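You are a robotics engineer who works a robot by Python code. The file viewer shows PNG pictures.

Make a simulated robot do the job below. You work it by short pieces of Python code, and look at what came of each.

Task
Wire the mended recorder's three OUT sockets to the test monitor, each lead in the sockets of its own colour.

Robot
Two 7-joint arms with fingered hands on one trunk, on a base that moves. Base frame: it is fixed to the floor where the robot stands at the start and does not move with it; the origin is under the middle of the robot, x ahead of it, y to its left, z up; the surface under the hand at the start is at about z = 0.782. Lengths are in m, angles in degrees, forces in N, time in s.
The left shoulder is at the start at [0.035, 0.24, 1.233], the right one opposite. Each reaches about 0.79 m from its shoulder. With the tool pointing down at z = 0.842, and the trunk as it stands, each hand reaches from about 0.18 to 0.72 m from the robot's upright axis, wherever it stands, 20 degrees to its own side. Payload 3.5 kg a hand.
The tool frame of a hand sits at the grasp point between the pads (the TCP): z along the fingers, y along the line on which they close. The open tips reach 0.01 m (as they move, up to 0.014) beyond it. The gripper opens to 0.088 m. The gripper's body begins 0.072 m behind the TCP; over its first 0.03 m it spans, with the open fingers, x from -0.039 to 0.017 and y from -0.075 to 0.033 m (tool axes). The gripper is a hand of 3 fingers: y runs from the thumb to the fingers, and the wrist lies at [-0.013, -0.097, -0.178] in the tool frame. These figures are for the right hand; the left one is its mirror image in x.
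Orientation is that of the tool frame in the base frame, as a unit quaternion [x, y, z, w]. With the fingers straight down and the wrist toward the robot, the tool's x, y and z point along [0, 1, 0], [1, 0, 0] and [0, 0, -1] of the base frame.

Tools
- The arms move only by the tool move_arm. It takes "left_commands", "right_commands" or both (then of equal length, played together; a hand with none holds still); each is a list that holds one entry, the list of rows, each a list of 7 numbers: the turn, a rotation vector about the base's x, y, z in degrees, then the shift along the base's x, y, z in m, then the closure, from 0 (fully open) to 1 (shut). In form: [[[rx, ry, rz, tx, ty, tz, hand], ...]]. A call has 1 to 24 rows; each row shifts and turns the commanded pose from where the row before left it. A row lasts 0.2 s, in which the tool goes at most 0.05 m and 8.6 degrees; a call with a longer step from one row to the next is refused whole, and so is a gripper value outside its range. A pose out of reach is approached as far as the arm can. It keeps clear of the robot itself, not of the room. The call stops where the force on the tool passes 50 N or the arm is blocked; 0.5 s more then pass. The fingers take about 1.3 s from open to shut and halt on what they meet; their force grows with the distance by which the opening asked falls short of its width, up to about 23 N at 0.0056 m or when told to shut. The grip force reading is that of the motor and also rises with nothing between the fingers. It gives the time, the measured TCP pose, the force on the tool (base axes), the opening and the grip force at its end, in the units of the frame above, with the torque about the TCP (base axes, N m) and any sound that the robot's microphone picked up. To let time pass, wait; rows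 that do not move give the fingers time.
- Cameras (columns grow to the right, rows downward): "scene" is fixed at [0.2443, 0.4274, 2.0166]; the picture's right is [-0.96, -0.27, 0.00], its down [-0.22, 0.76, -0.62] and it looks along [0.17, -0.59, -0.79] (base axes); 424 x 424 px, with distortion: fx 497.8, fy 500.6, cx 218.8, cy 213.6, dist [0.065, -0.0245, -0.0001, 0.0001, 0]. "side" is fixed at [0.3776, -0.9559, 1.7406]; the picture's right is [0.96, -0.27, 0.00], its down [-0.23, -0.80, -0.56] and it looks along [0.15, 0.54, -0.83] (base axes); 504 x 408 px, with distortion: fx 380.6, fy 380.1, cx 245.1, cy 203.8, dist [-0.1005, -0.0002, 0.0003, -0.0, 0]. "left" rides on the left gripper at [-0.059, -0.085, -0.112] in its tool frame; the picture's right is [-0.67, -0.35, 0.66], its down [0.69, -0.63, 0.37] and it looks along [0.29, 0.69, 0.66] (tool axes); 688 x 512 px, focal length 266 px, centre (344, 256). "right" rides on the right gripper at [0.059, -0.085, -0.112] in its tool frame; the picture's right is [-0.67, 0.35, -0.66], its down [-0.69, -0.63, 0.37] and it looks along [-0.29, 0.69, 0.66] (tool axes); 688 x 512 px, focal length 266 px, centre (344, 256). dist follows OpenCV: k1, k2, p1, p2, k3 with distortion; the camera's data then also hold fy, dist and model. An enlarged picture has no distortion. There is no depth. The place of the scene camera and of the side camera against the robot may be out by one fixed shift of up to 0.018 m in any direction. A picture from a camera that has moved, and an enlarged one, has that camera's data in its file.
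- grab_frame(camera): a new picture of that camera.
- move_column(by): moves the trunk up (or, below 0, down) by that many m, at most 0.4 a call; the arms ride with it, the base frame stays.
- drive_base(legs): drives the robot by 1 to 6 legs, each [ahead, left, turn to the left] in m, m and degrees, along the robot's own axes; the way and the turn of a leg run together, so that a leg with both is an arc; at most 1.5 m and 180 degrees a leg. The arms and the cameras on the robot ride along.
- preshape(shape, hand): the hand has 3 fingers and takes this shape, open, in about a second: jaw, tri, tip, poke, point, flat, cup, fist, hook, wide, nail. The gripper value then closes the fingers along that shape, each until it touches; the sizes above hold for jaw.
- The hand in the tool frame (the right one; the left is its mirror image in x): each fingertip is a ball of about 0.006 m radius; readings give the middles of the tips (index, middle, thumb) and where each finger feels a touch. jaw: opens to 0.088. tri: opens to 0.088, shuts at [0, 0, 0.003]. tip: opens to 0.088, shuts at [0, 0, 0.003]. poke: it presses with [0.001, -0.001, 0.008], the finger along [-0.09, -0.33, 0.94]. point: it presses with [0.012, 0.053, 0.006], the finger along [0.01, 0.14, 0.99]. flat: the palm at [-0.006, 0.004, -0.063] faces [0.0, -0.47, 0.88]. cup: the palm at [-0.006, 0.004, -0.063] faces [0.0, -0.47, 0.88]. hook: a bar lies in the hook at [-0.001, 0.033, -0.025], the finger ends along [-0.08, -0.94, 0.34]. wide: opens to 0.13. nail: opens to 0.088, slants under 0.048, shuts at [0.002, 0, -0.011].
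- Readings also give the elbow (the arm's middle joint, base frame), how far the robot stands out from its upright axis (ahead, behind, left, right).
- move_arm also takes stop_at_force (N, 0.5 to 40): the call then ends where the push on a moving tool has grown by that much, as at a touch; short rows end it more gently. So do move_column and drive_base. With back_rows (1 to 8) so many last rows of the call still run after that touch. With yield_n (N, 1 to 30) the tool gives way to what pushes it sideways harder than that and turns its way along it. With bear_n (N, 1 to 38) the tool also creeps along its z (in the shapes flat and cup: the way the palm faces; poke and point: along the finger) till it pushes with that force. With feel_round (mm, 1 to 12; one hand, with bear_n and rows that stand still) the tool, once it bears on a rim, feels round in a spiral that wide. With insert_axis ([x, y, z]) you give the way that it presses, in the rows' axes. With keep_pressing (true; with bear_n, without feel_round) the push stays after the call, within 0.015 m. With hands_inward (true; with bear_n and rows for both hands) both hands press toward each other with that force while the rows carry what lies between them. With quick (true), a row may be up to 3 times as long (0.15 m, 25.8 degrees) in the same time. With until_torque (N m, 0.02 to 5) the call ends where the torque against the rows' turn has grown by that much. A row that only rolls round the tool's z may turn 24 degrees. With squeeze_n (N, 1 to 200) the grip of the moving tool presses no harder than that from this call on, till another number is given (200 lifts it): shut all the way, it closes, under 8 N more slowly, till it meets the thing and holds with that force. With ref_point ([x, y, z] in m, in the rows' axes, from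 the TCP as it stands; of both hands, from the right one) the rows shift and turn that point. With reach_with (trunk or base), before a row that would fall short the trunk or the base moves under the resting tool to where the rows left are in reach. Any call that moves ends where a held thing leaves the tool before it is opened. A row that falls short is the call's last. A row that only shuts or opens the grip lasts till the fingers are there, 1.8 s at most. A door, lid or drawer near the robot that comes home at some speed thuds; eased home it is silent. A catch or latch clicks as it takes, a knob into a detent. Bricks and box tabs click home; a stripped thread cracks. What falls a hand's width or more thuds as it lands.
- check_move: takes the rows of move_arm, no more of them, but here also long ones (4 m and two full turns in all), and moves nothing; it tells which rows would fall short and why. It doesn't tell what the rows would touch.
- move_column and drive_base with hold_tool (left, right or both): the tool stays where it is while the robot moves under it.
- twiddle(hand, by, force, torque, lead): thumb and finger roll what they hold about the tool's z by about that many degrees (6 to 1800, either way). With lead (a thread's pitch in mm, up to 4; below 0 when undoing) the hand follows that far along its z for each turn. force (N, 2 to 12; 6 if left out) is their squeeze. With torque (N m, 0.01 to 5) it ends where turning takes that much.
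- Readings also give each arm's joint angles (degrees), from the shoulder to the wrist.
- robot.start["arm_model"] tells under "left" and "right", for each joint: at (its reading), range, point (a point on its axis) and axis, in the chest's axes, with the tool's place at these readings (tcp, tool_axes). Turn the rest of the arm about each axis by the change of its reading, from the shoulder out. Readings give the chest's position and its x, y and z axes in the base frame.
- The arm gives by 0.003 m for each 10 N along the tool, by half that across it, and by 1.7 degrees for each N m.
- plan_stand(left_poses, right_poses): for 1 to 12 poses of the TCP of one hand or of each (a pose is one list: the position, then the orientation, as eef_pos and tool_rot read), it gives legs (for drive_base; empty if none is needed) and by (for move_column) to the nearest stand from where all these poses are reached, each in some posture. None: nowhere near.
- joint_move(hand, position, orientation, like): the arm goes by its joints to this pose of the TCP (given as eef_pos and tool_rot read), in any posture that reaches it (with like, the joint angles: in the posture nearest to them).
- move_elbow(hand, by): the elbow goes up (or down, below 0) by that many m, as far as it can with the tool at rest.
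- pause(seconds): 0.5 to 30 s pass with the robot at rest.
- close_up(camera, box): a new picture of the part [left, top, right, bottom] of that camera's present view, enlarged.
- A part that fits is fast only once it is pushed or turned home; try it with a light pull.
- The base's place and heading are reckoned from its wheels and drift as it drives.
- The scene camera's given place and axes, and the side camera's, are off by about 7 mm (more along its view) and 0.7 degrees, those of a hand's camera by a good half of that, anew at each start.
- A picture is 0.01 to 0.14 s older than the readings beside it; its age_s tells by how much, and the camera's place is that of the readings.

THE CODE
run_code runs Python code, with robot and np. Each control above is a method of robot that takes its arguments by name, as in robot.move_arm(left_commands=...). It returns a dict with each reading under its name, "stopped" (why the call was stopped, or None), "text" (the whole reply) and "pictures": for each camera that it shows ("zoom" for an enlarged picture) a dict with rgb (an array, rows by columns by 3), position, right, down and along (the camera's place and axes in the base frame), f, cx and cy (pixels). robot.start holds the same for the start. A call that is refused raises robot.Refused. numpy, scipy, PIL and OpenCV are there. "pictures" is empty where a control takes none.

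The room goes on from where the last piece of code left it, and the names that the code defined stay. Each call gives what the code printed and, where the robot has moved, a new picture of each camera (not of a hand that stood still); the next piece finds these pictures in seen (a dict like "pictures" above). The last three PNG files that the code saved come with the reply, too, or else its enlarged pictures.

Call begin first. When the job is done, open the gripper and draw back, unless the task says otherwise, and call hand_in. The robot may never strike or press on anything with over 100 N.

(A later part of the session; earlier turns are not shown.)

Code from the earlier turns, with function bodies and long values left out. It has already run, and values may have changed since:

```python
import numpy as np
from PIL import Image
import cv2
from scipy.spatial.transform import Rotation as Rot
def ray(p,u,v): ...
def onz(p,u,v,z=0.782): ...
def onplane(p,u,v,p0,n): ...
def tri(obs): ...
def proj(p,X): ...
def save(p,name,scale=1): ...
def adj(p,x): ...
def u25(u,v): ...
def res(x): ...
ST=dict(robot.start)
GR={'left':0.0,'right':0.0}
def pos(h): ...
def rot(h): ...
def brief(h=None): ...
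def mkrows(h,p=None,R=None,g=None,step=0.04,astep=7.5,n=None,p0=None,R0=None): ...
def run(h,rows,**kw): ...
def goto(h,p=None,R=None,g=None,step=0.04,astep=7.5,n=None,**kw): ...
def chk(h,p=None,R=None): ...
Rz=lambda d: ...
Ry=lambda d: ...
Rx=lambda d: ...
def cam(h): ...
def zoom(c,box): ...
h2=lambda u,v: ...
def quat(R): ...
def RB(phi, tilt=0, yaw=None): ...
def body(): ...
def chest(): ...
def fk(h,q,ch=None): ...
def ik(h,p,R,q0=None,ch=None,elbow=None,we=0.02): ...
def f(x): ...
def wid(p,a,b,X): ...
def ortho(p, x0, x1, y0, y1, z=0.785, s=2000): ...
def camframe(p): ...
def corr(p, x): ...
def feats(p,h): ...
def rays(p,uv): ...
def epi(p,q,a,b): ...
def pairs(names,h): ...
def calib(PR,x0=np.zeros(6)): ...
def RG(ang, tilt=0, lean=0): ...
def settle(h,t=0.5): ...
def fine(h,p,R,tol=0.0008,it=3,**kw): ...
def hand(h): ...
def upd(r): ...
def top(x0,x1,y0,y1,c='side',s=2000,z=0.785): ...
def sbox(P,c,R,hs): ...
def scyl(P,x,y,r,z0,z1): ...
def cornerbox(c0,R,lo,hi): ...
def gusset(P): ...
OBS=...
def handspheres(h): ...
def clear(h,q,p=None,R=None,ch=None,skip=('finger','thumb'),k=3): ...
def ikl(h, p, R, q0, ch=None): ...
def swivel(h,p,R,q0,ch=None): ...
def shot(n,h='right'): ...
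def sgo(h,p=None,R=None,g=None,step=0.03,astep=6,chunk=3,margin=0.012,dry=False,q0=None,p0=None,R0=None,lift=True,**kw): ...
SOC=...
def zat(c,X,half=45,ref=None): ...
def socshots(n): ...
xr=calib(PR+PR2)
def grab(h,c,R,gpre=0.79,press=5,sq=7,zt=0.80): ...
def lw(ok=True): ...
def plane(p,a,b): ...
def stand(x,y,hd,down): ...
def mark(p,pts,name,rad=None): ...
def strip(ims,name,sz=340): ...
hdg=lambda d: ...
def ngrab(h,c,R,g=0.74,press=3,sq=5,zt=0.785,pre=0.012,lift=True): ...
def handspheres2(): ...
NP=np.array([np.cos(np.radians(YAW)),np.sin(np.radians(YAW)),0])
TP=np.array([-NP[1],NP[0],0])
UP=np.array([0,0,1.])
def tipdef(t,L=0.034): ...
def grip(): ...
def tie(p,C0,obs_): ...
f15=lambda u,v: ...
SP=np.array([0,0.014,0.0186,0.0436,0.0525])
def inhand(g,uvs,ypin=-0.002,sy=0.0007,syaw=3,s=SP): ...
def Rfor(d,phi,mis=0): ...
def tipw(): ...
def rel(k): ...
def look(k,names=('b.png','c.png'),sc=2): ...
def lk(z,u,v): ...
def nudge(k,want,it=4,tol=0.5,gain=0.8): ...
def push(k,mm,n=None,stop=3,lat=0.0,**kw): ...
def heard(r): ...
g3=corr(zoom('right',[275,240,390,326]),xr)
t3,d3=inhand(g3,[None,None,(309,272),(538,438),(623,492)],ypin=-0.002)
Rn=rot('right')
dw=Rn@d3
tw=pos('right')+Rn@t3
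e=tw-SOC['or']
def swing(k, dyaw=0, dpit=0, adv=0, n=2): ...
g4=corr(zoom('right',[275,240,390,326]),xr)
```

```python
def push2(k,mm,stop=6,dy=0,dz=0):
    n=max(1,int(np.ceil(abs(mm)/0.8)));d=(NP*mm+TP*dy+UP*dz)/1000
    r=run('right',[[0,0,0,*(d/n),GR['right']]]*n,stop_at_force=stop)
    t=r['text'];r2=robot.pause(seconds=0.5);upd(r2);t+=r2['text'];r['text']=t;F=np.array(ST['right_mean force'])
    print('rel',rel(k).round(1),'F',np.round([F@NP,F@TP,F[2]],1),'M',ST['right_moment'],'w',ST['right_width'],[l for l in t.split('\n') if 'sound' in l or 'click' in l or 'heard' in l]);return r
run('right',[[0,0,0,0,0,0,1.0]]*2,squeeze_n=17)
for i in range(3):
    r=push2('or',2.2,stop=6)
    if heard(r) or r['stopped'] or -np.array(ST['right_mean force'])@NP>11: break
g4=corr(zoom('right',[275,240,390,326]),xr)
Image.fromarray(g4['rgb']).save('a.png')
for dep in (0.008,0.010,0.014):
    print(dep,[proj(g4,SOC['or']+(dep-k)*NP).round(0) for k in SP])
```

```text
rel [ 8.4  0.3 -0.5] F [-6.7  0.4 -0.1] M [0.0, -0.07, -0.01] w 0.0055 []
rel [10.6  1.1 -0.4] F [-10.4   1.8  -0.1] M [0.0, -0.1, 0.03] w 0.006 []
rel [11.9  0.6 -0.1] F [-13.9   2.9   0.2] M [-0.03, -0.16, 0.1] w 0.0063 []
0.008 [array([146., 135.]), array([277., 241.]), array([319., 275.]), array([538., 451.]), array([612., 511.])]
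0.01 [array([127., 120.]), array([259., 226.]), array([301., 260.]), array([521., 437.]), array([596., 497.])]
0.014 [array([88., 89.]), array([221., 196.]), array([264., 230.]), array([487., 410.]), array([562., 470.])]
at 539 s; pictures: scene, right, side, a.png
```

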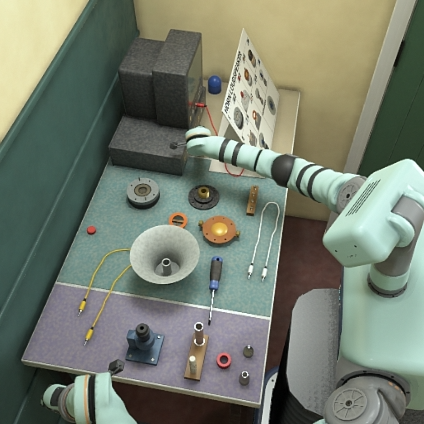

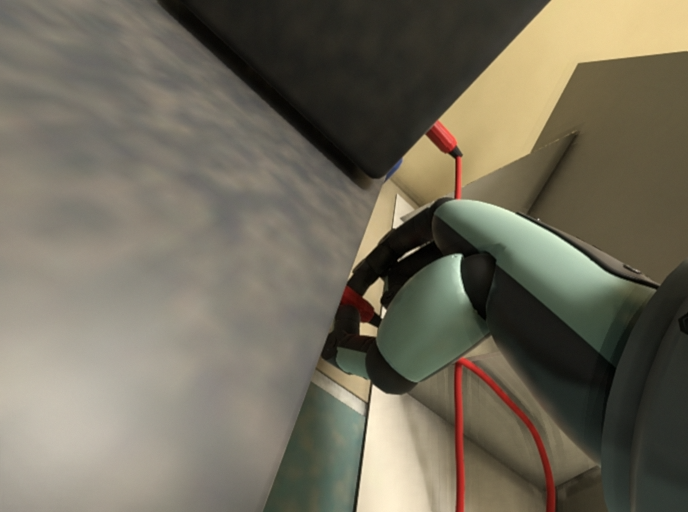

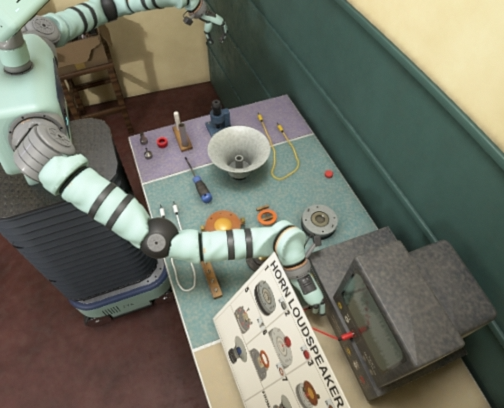

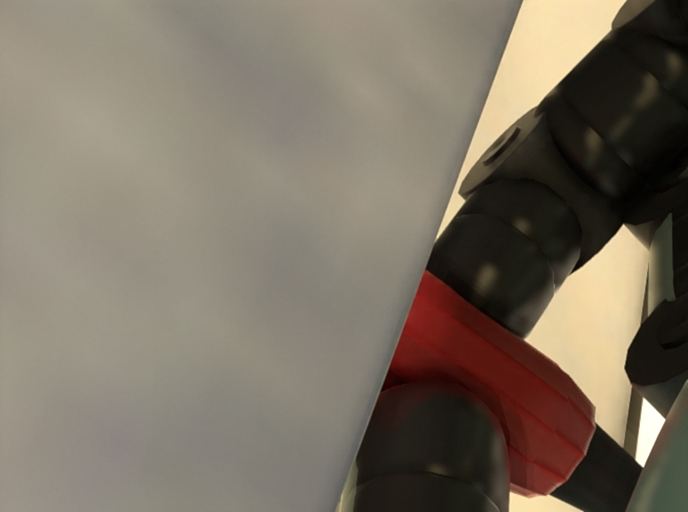

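```python
r=push2('or',-0.5,stop=20,dy=1.5)
def gp(k,deps=(0.006,0.010,0.014),name='a.png'):
    g=corr(zoom('right',[295,250,410,336]),xr);im=g['rgb'].copy()
    for dep,col in zip(deps,((255,255,0),(0,255,255),(0,255,0))):
        for kk in SP[2:]:
            a=proj(g,SOC[k]+(dep-kk)*NP);cv2.drawMarker(im,tuple(int(round(t)) for t in a),col,0,10,1)
    Image.fromarray(im).save(name);return g
g5=gp('or');hand('right')
LZ=look('or')
```

```text
rel [12.5  0.1 -0.1] F [-10.8   0.9   0.4] M [-0.01, -0.16, 0.05] w 0.0063 []
right p [ 0.6247 -0.7065  0.8148] w 0.0063 gf 17.3 F [-10.82, 0.14, 0.44] [-10.7, 0.1, -0.2] 
   tips [[0.0034, 0.0066, -0.0114], [-0.0064, -0.0019, -0.0489], [0.0016, -0.0103, -0.0125]] 
   touch [[0.0035, 0.0036, -0.0113], None, [0.0014, -0.0068, -0.012]]
at 540 s; pictures: scene, side, a.png, b.png
```

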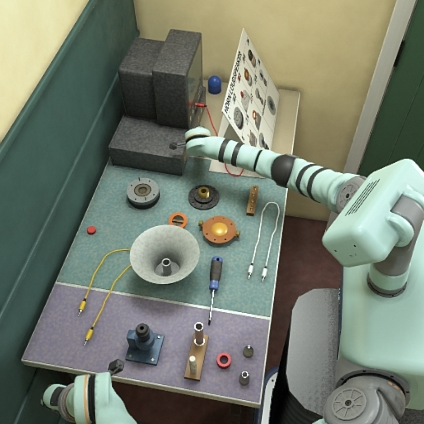

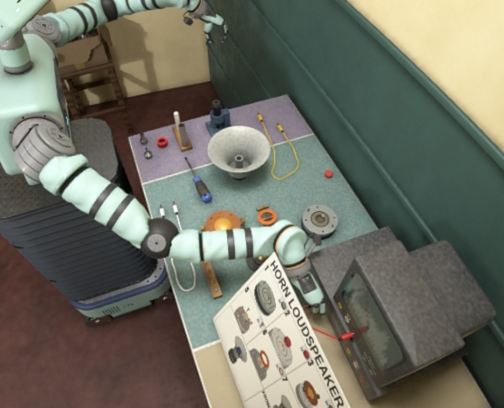

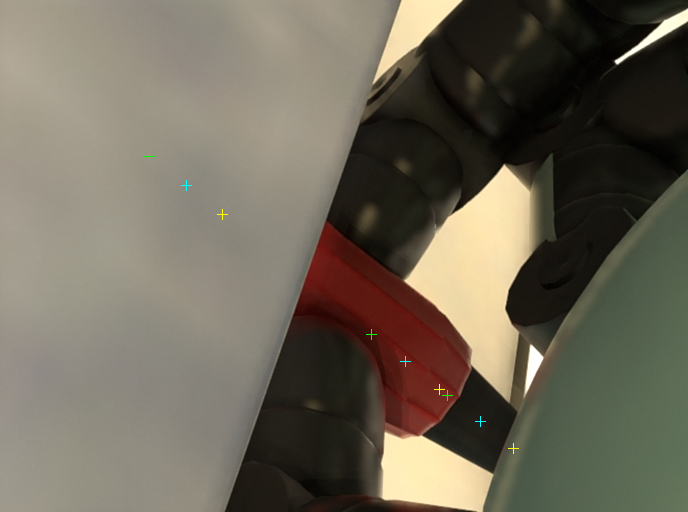

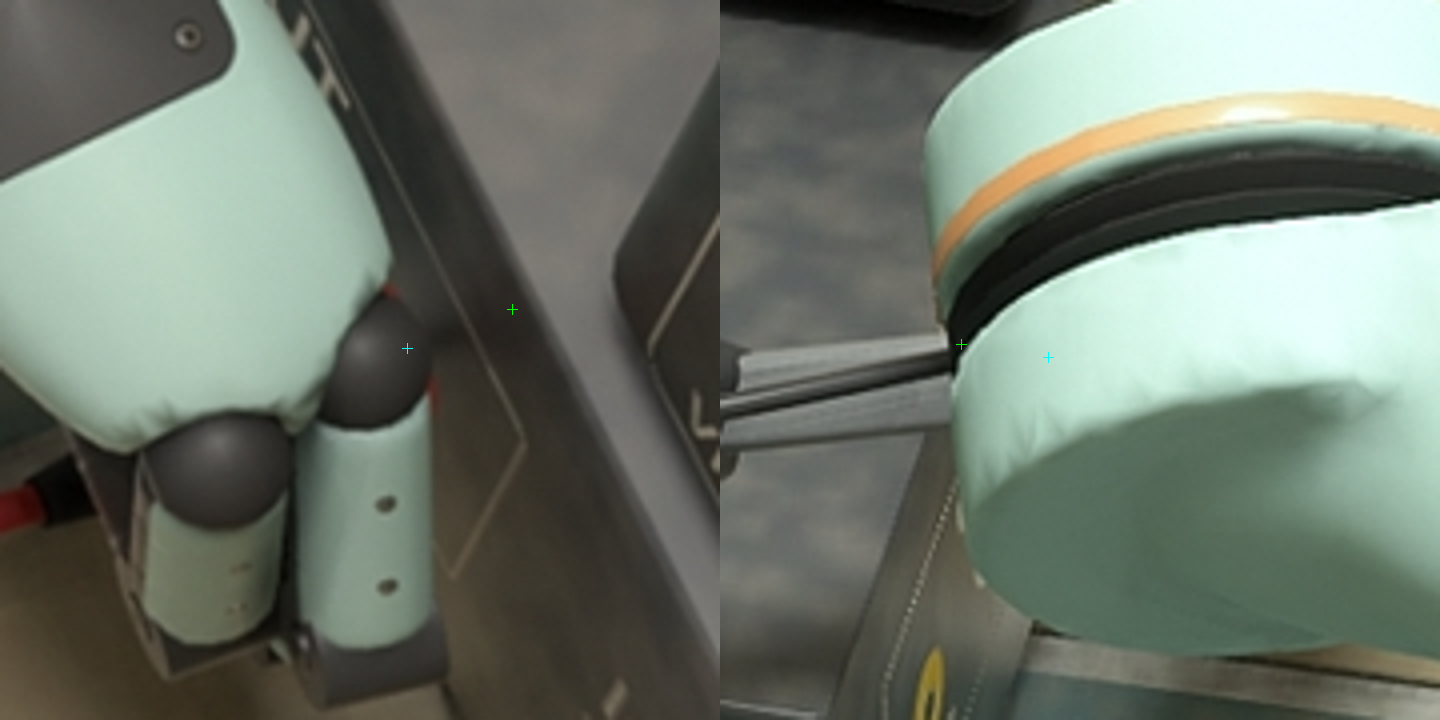

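```python
z=LZ[0]
for dep in (0.004,0.006,0.008,0.010,0.014):
    print(dep,((proj(z,SOC['or']+(dep-0.0525)*NP)-z['crop']+0.5)*4).round(0),((proj(z,SOC['or']+(dep-0.0436)*NP)-z['crop']+0.5)*4).round(0))
X,e=tri([lk(z,42,503),(g5,515,447)]);d=X-SOC['or'];print(np.array([d@NP,d@TP,d[2]])*1000,e)
Image.fromarray(z['rgb']).resize((1008,816),Image.BICUBIC).save('c.png')
```

```text
0.004 [ -7. 498.] [ 70. 470.]
0.006 [ 10. 492.] [ 87. 464.]
0.008 [ 28. 486.] [104. 458.]
0.01 [ 45. 479.] [121. 452.]
0.014 [ 79. 467.] [155. 439.]
[-45.3349  -1.3007   0.0995] [0.0017 0.0017]
at 540 s; pictures: c.png
```

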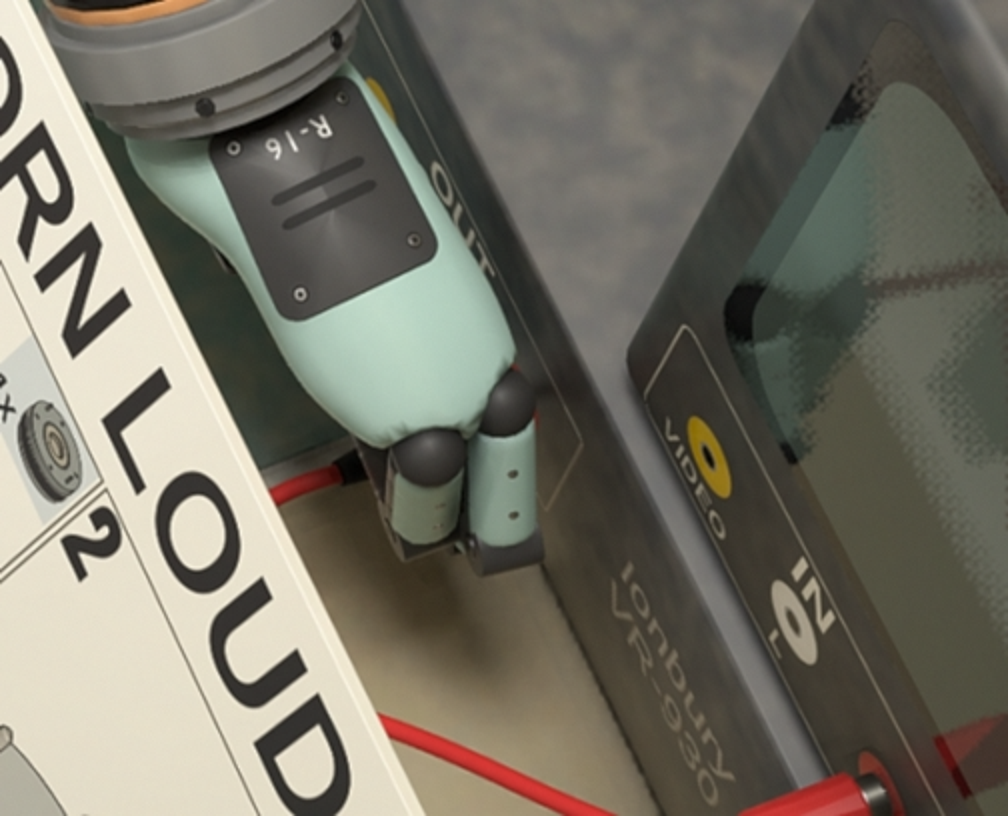

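```python
r=push2('or',0.3,stop=20,dy=1.5)
r=push2('or',1.5,stop=6,dy=0.3)
g5=gp('or');hand('right')
LZ=look('or')
```

```text
rel [12.7  2.1  1. ] F [-9.2 -0.8  0. ] M [0.04, -0.08, 0.01] w 0.0064 []
rel [13.5  2.5  0. ] F [-11.4  -0.7  -0.1] M [0.0, -0.15, 0.05] w 0.0064 []
right p [ 0.6255 -0.7039  0.8149] w 0.0064 gf 16.8 F [-11.28, -1.48, -0.11] [-11.7, -0.6, -0.5] 
   tips [[0.0036, 0.0071, -0.0113], [-0.0064, -0.0019, -0.0489], [0.0019, -0.011, -0.0119]] 
   touch [[0.0039, 0.0045, -0.0113], None, [0.0025, -0.0072, -0.0132]]
at 542 s; pictures: scene, side, a.png, b.png
```

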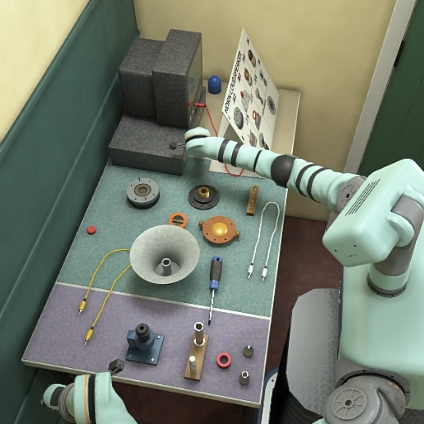

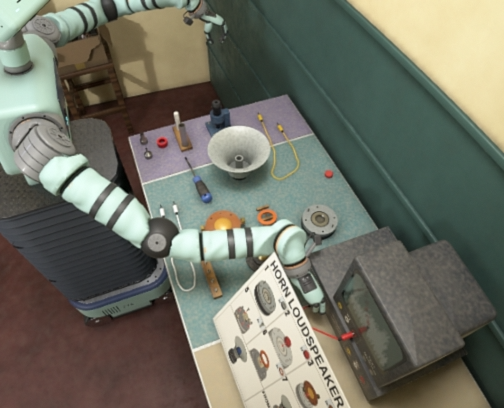

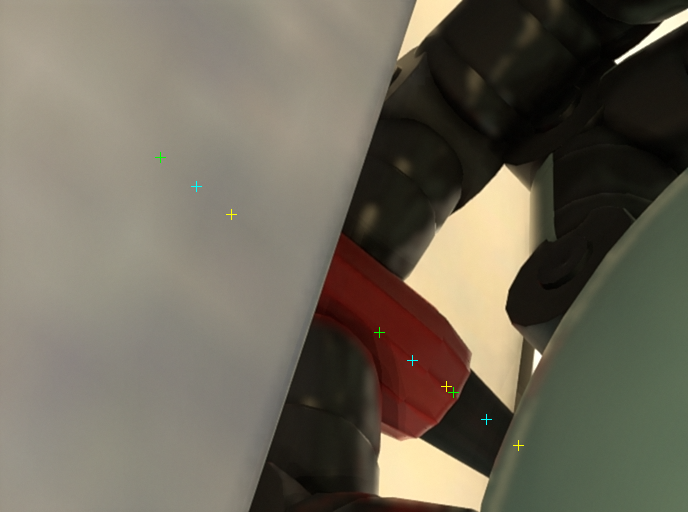

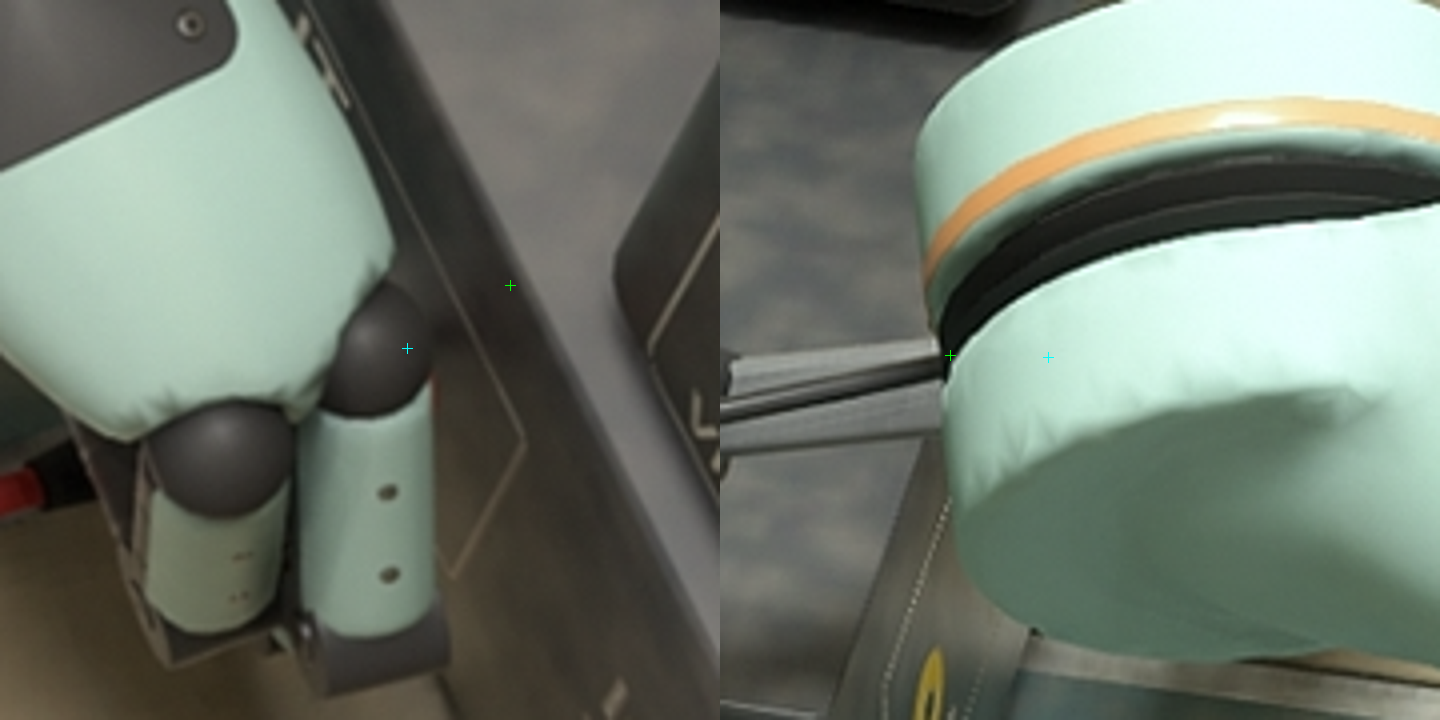

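```python
run('right',[[0,0,0,0,0,0,1.0]]*2,squeeze_n=21)
for i in range(3):
    r=push2('or',2.0,stop=6,dy=0.1)
    if heard(r) or r['stopped'] or -np.array(ST['right_mean force'])@NP>15: break
g5=gp('or');hand('right')
LZ=look('or')
```

```text
rel [17.4  1.7  0.3] F [-8.4 -0.2  0.1] M [-0.02, -0.11, 0.05] w 0.0058 ['heard: snapclock: 544.0']
right p [ 0.6295 -0.7046  0.8152] w 0.0058 gf 20.7 F [-8.33, -0.71, 0.11] [-7.8, 0.2, 0.9] 
   tips [[0.0036, 0.0071, -0.0113], [-0.0064, -0.0019, -0.0489], [0.0026, -0.0105, -0.0122]] 
   touch [[0.0029, 0.0036, -0.0111], None, [0.0027, -0.007, -0.012]]
at 544 s; pictures: scene, right, side, a.png, b.png
```

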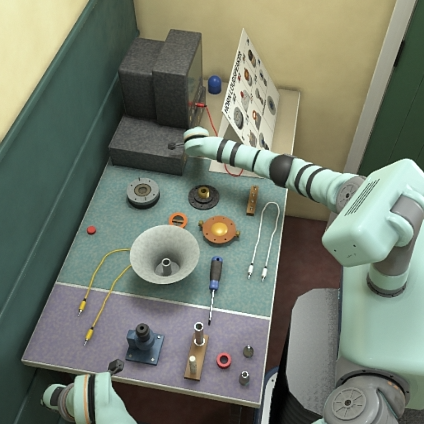

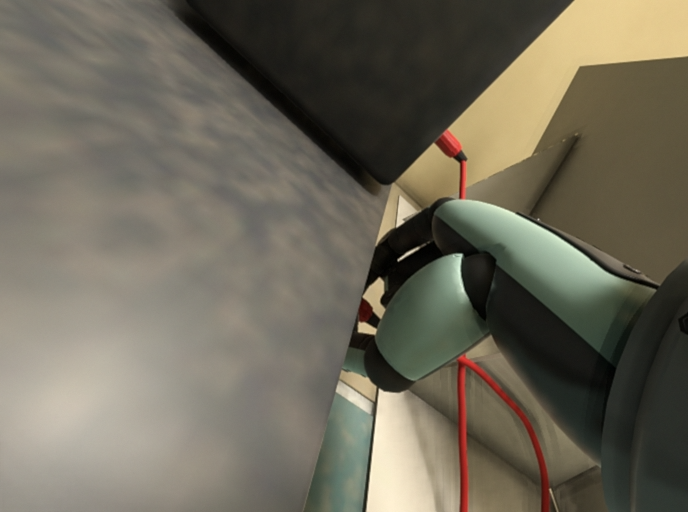

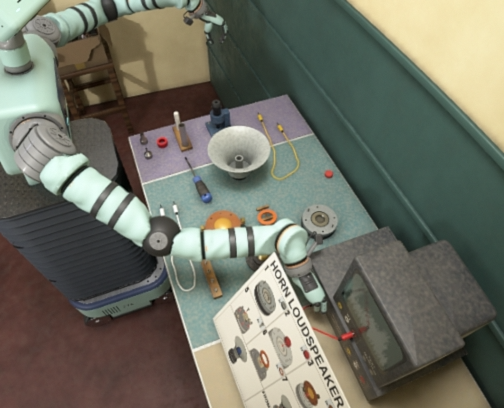

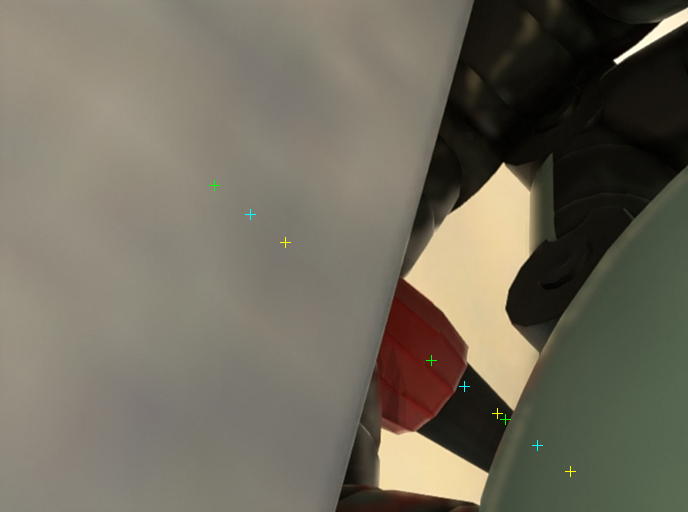

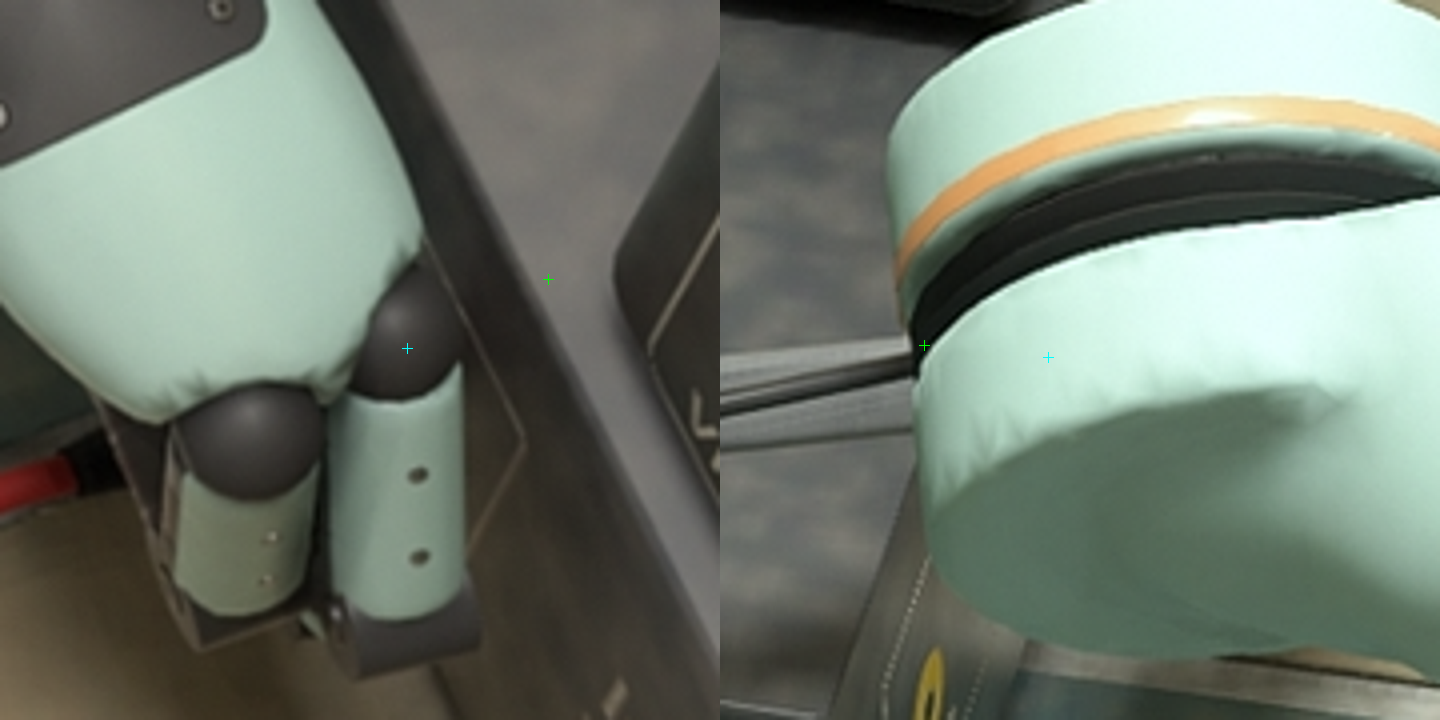

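```python
r=push2('or',1.2,stop=6)
for i in range(8):
    r=push2('or',-1.3,stop=20)
    if np.array(ST['right_mean force'])@NP>1.0: break
r=push2('or',0.5,stop=20)
run('right',[[0,0,0,0,0,0,1.0]]*2,squeeze_n=8)
run('right',[[0,0,0,0,0,0,0.76]]*4);hand('right')
R0=rot('right');p0=pos('right')
sgo('right',p0-0.028*R0[:,2],R0,step=0.007,lift=False,margin=0.004,stop_at_force=4)
hand('right');LZ=look('or')
```

```text
rel [17.7  1.9 -0.4] F [-9.8  2.   0. ] M [-0.02, -0.1, 0.07] w 0.0057 []
rel [17.4  2.3 -0.7] F [-8.2  0.8  0. ] M [0.0, -0.08, 0.01] w 0.0057 []
rel [17.3  2.4 -0.9] F [-7.7  0.3  1.1] M [-0.02, -0.09, 0.04] w 0.0058 []
rel [16.8  4.1 -0.8] F [-3.4 -0.3  0.3] M [-0.02, -0.03, 0.02] w 0.0057 []
rel [16.4  4.4 -1.3] F [ 0.4 -0.7  0.8] M [0.02, 0.03, 0.0] w 0.0056 []
rel [15.6  2.9  1.1] F [ 3.4 -0.5  0. ] M [-0.01, 0.04, 0.01] w 0.0051 []
rel [15.6  2.9  1. ] F [ 3.6 -0.3  1. ] M [0.04, 0.03, -0.02] w 0.0051 []
right p [ 0.6275 -0.7036  0.8164] w 0.0211 gf 0.1 F [1.03, -0.03, 0.12] [-0.6, -0.9, -0.1] 
   tips [[0.0022, 0.0162, -0.0103], [-0.007, -0.003, -0.0408], [0.0021, -0.0179, -0.0112]] 
   touch None
right at [ 0.6215 -0.6964  0.8414] q [ 40.  50.  -4.  56.  27. -94. 112.] el [0.2893, -0.52, 0.9911] worst (0.028, 'palm', 'mon') now (0.035, 'palm', 'mon')
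right p [ 0.6215 -0.6964  0.8414] w 0.0211 gf 0.1 F None [-0.7, 0.0, 0.3] 
   tips [[0.0022, 0.0162, -0.0103], [-0.007, -0.003, -0.0408], [0.0021, -0.0179, -0.0112]] 
   touch None
at 557 s; pictures: scene, right, side, b.png
```

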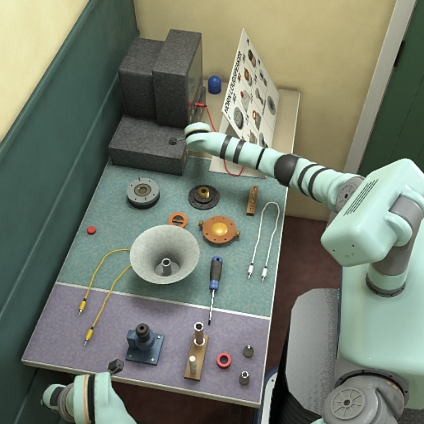

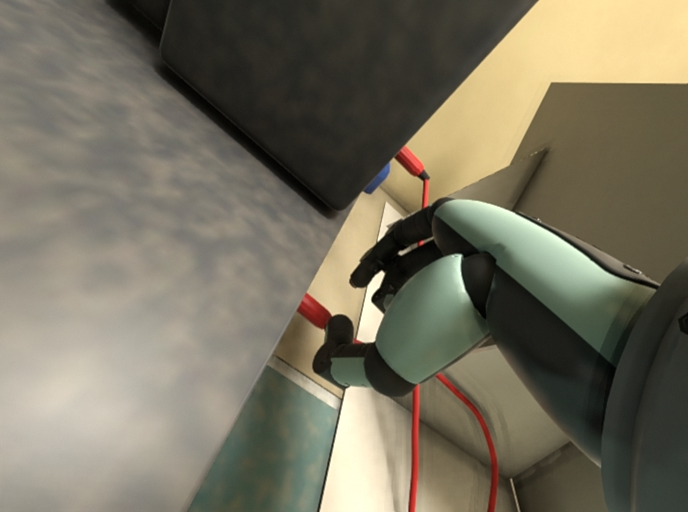

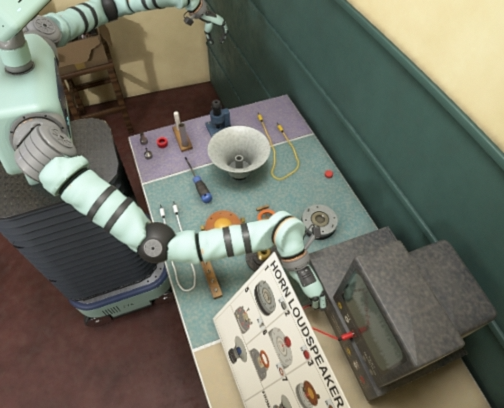

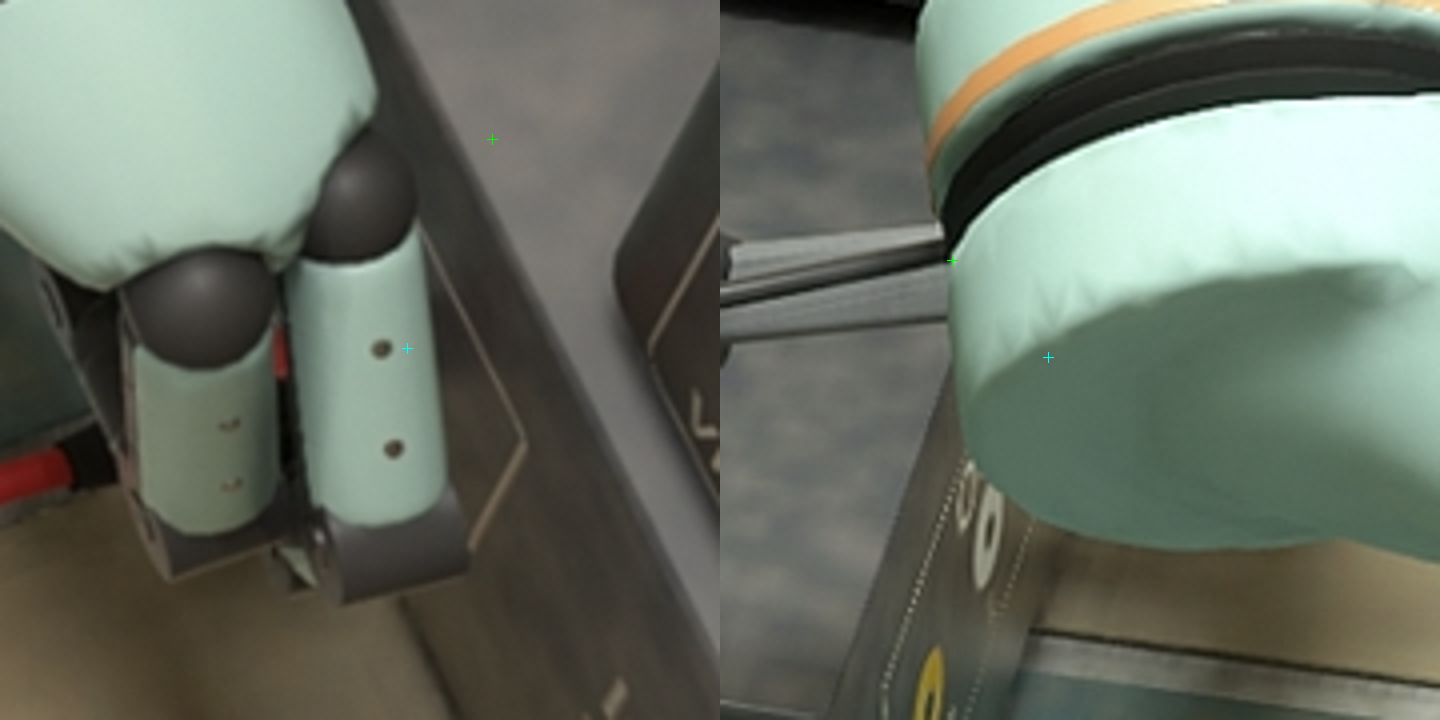

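```python
ok=sgo('right',[0.622,-0.64,0.90],R0,step=0.02,stop_at_force=5)
if ok: ok=sgo('right',[0.60,-0.52,0.96],RG(0),step=0.035)
LZ=look('or')
z=zat('side',np.array([0.60,-0.72,0.82]),70);Image.fromarray(z['rgb']).resize((1008,816),Image.BICUBIC).save('a.png')
z=zat('scene',np.array([0.55,-0.70,0.82]),70);Image.fromarray(z['rgb']).resize((848,848),Image.BICUBIC).save('c.png')
```

```text
right at [ 0.6222 -0.6417  0.9005] q [  41.   46.    2.   71.   32. -115.  117.] el [0.2931, -0.5073, 0.9834] worst (0.041, 'palm', 'mon') now (0.063, 'palm', 'board')
right at [ 0.5987 -0.5171  0.9588] q [  55.   21.   23.   81.   31. -159.  127.] el [0.3533, -0.385, 0.9729] worst (0.061, 'palm', 'board') now (0.106, 'palm', 'board')
at 563 s; pictures: scene, right, side, b.png, a.png, c.png
```

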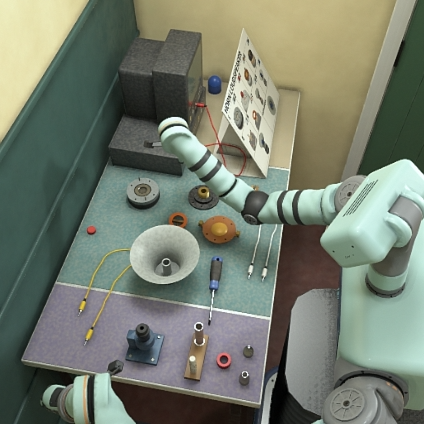

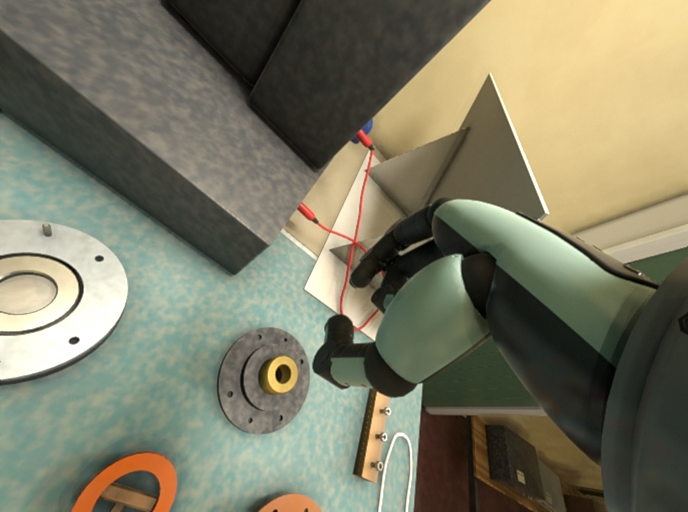

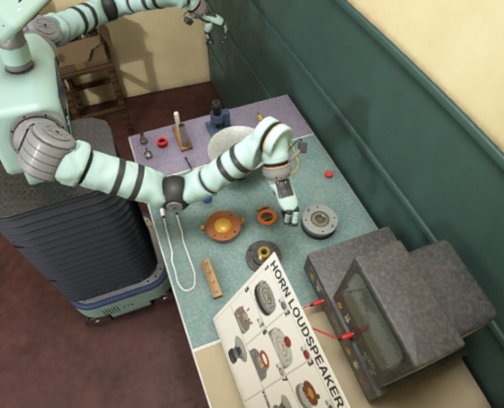

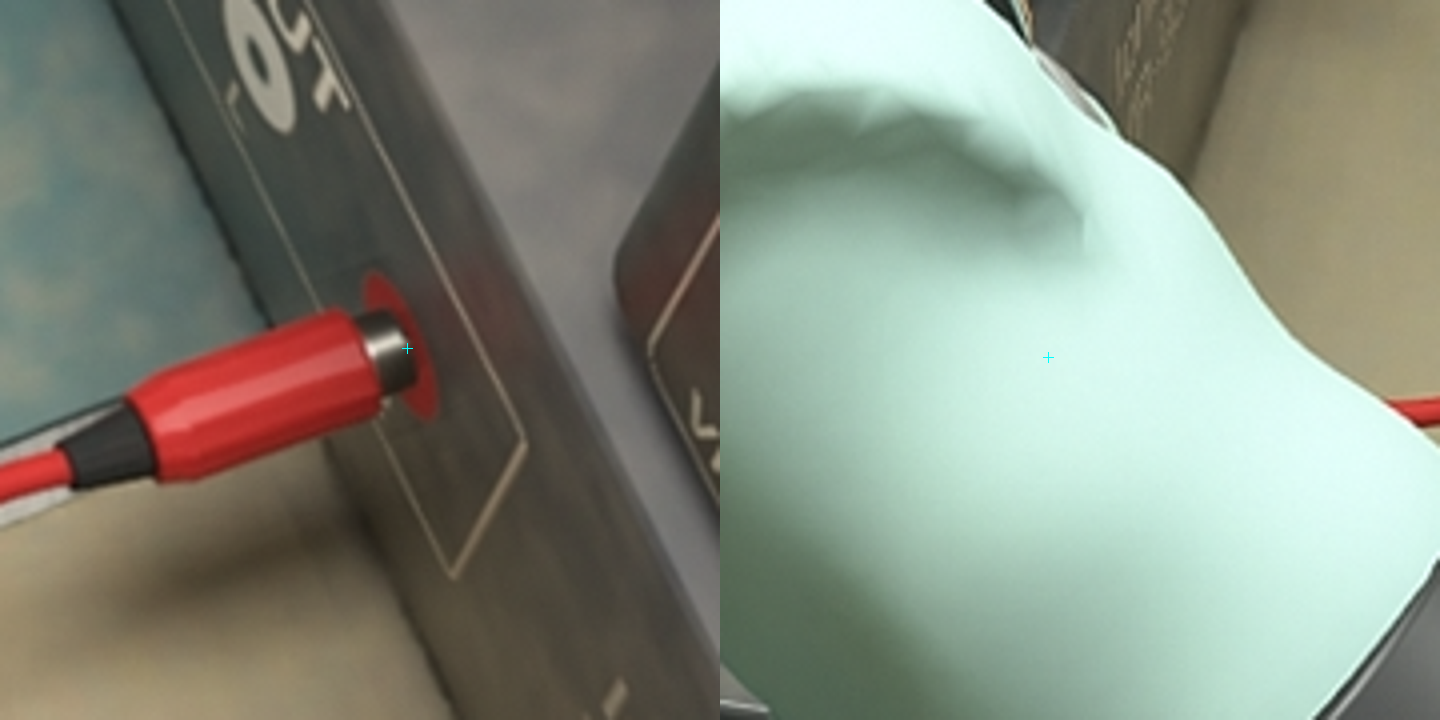

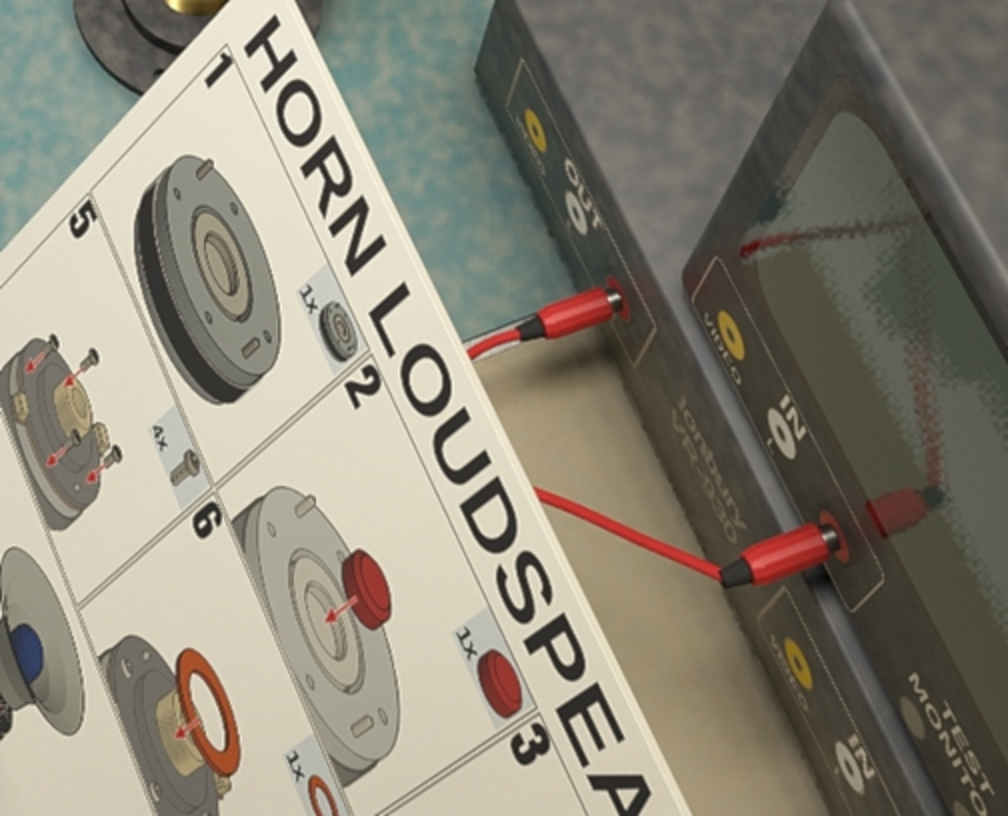

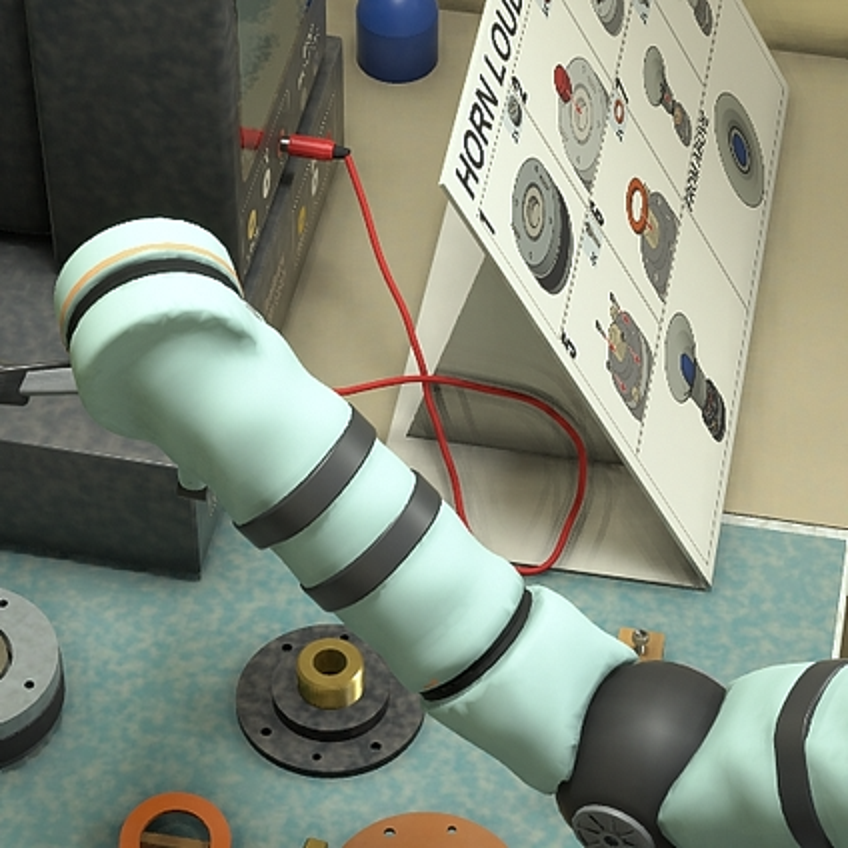

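```python
body()
print(OBS)
q=lambda R: Rot.from_matrix(R).as_quat().tolist()
print(robot.plan_stand(right_poses=[[0.341,-0.335,0.785]+q(RG(90,tilt=4)),[0.30,-0.335,0.785]+q(RG(90,tilt=7))])['text'])
```

```text
base [0.0104, -0.1014, 5.4] chest [0.0324, -0.098, 1.142] tilt 8.6 travel [-0.22, 0.235] out [0.663, 0.245, 0.519, 0.522]
{'table': <function cornerbox.<locals>.<lambda> at 0x7f9cf167f4c0>, 'wall': <function cornerbox.<locals>.<lambda> at 0x7f9cf167c680>, 'rec': <function cornerbox.<locals>.<lambda> at 0x7f9cf19cd580>, 'mon': <function cornerbox.<locals>.<lambda> at 0x7f9cf167f7e0>, 'board': <function cornerbox.<locals>.<lambda> at 0x7f9cf167f740>, 'gusset': <function gusset at 0x7f9cf167fa60>, 'horn': <function <lambda> at 0x7f9cf167f880>, 'mag': <function <lambda> at 0x7f9cf167f6a0>, 'plate': <function <lambda> at 0x7f9cf167f600>, 'dia': <function <lambda> at 0x7f9cf167ed40>, 'clamp': <function <lambda> at 0x7f9cf167ec00>, 'strip': <function <lambda> at 0x7f9cf167f380>, 'tube': <function <lambda> at 0x7f9cf167ede0>, 'rail': <function cornerbox.<locals>.<lambda> at 0x7f9cf167f560>}
legs: []
by: 0.1
at 563 s; pictures: scene, side
```

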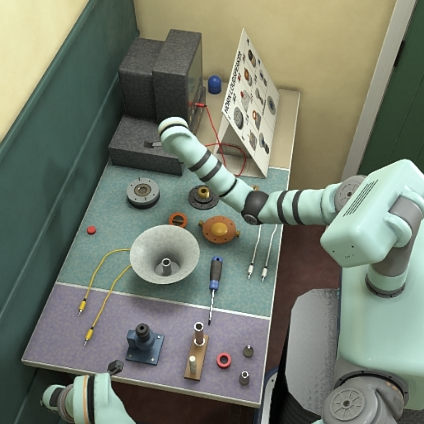

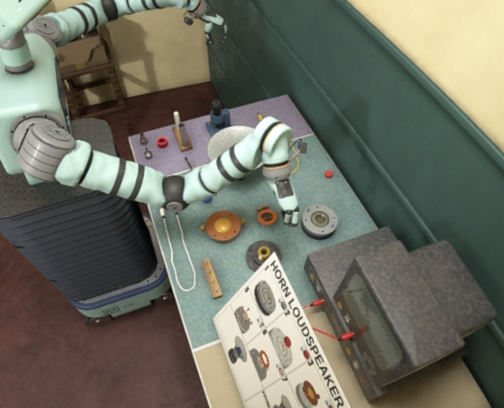

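```python
print([j['range'] for j in robot.start['arm_model']['right']['joints']] if 'joints' in robot.start['arm_model']['right'] else robot.start['arm_model']['right'])
upd(robot.move_column(by=0.12,hold_tool='both'));body();print(pos('right'),pos('left'),ST['right_joint angles'],ST['right_elbow'])
q1=sgo('right',[0.48,-0.43,0.95],RG(45),dry=True)
q2=sgo('right',[0.341,-0.338,0.85],RG(90,tilt=4),dry=True,q0=q1,p0=[0.48,-0.43,0.95],R0=RG(45))
q3=sgo('right',[0.341,-0.338,0.785],RG(90,tilt=4),dry=True,q0=q2,p0=[0.341,-0.338,0.85],R0=RG(90,tilt=4))
q3=sgo('right',[0.30,-0.338,0.785],RG(90,tilt=7),dry=True,q0=q2,p0=[0.341,-0.338,0.85],R0=RG(90,tilt=4))
```

```text
{'at': [5.45, 37.82, 8.19, 130.19, 71.46, -112.91, 56.32], 'range': [[-66.0, 170.0], [-23.0, 147.0], [-147.0, 147.0], [2.0, 144.0], [-164.0, 164.0], [-164.0, 164.0], [-172.0, 172.0]], 'point': [[0.038, -0.1717, 0.0013], [0.0399, -0.239, 0.0015], [0.0481, -0.2944, -0.0695], [0.0954, -0.426, -0.2298], [0.1788, -0.4109, -0.185], [0.3131, -0.3466, -0.06], [0.3487, -0.3466, -0.1018]], 'axis': [[-0.0005, -0.955, 0.2966], [-0.9953, -0.0281, -0.0923], [0.0901, -0.6128, -0.7851], [-0.176, -0.7857, 0.5931], [0.6907, 0.3307, 0.6431], [0.8728, -0.4802, 0.0872], [0.6486, -0.0009, -0.7611]], 'slides': [False, False, False, False, False, False, False], 'tcp': [0.4204, -0.3341, -0.2317], 'tool_axes': [[0.0001, 1.0, -0.001], [0.9982, -0.0001, 0.06], [0.06, -0.001, -0.9982]]}
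base [0.0104, -0.1014, 5.4] chest [-0.0019, -0.0998, 1.2655] tilt 2.2 travel [-0.34, 0.115] out [0.664, 0.245, 0.485, 0.522]
[ 0.5983 -0.5174  0.9582] [0.6024 0.2195 0.9783] [43.9, 25.8, 5.2, 60.6, 27.9, -128.1, 127.7] [0.2982, -0.4186, 1.0896]
dry [ 0.48 -0.43  0.95] q [  13.   28.   -2.  114.   43. -127.  101.] ik 0.0 el [ 0.157 -0.46   1.008] worst (0.109, 'palm', 'board')
dry [ 0.341 -0.338  0.85 ] q [-14.  46. -23. 128.  27. -72.  70.] ik 0.0 el [ 0.023 -0.545  1.051] worst (0.116, 'palm', 'dia')
dry [ 0.341 -0.338  0.785] q [-14.  41. -28. 116.  17. -60.  67.] ik 0.0 el [ 0.02  -0.527  1.035] worst (0.062, 'palm', 'dia')
dry [ 0.3   -0.338  0.785] q [-21.  43. -27. 120.  14. -54.  68.] ik 0.0 el [-0.016 -0.534  1.05 ] worst (0.063, 'palm', 'table')
at 566 s; pictures: scene, side
```

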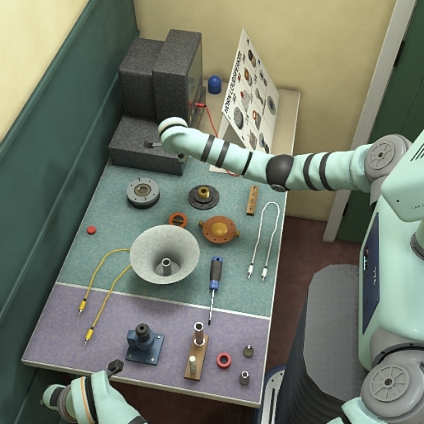

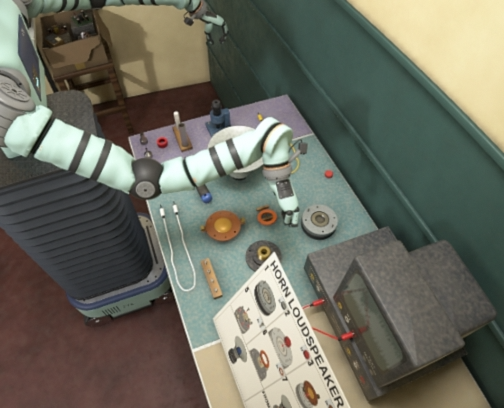

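```python
ok=sgo('right',[0.48,-0.43,0.95],RG(45),g=0.74)
if ok: ok=sgo('right',[0.341,-0.345,0.835],RG(90,tilt=4),g=0.74)
settle('right')
zB=corr(zat('right',np.array([0.335,-0.335,0.7865]),80),xr);Image.fromarray(zB['rgb']).resize((1032,768),Image.BICUBIC).save('a.png')
top(0.26,0.60,-0.70,-0.25,'scene').save('b.png')
```

```text
right at [ 0.4821 -0.4303  0.9506] q [  13.   27.   -1.  114.   42. -128.  100.] el [0.1598, -0.4587, 1.0072] worst (0.109, 'palm', 'board') now (0.147, 'cam', 'horn')
right at [ 0.3382 -0.3455  0.8369] q [-15.  45. -24. 127.  27. -70.  69.] el [0.0195, -0.5421, 1.0476] worst (0.101, 'palm', 'dia') now (0.104, 'palm', 'dia')
at 573 s; pictures: scene, right, side, a.png, b.png
```

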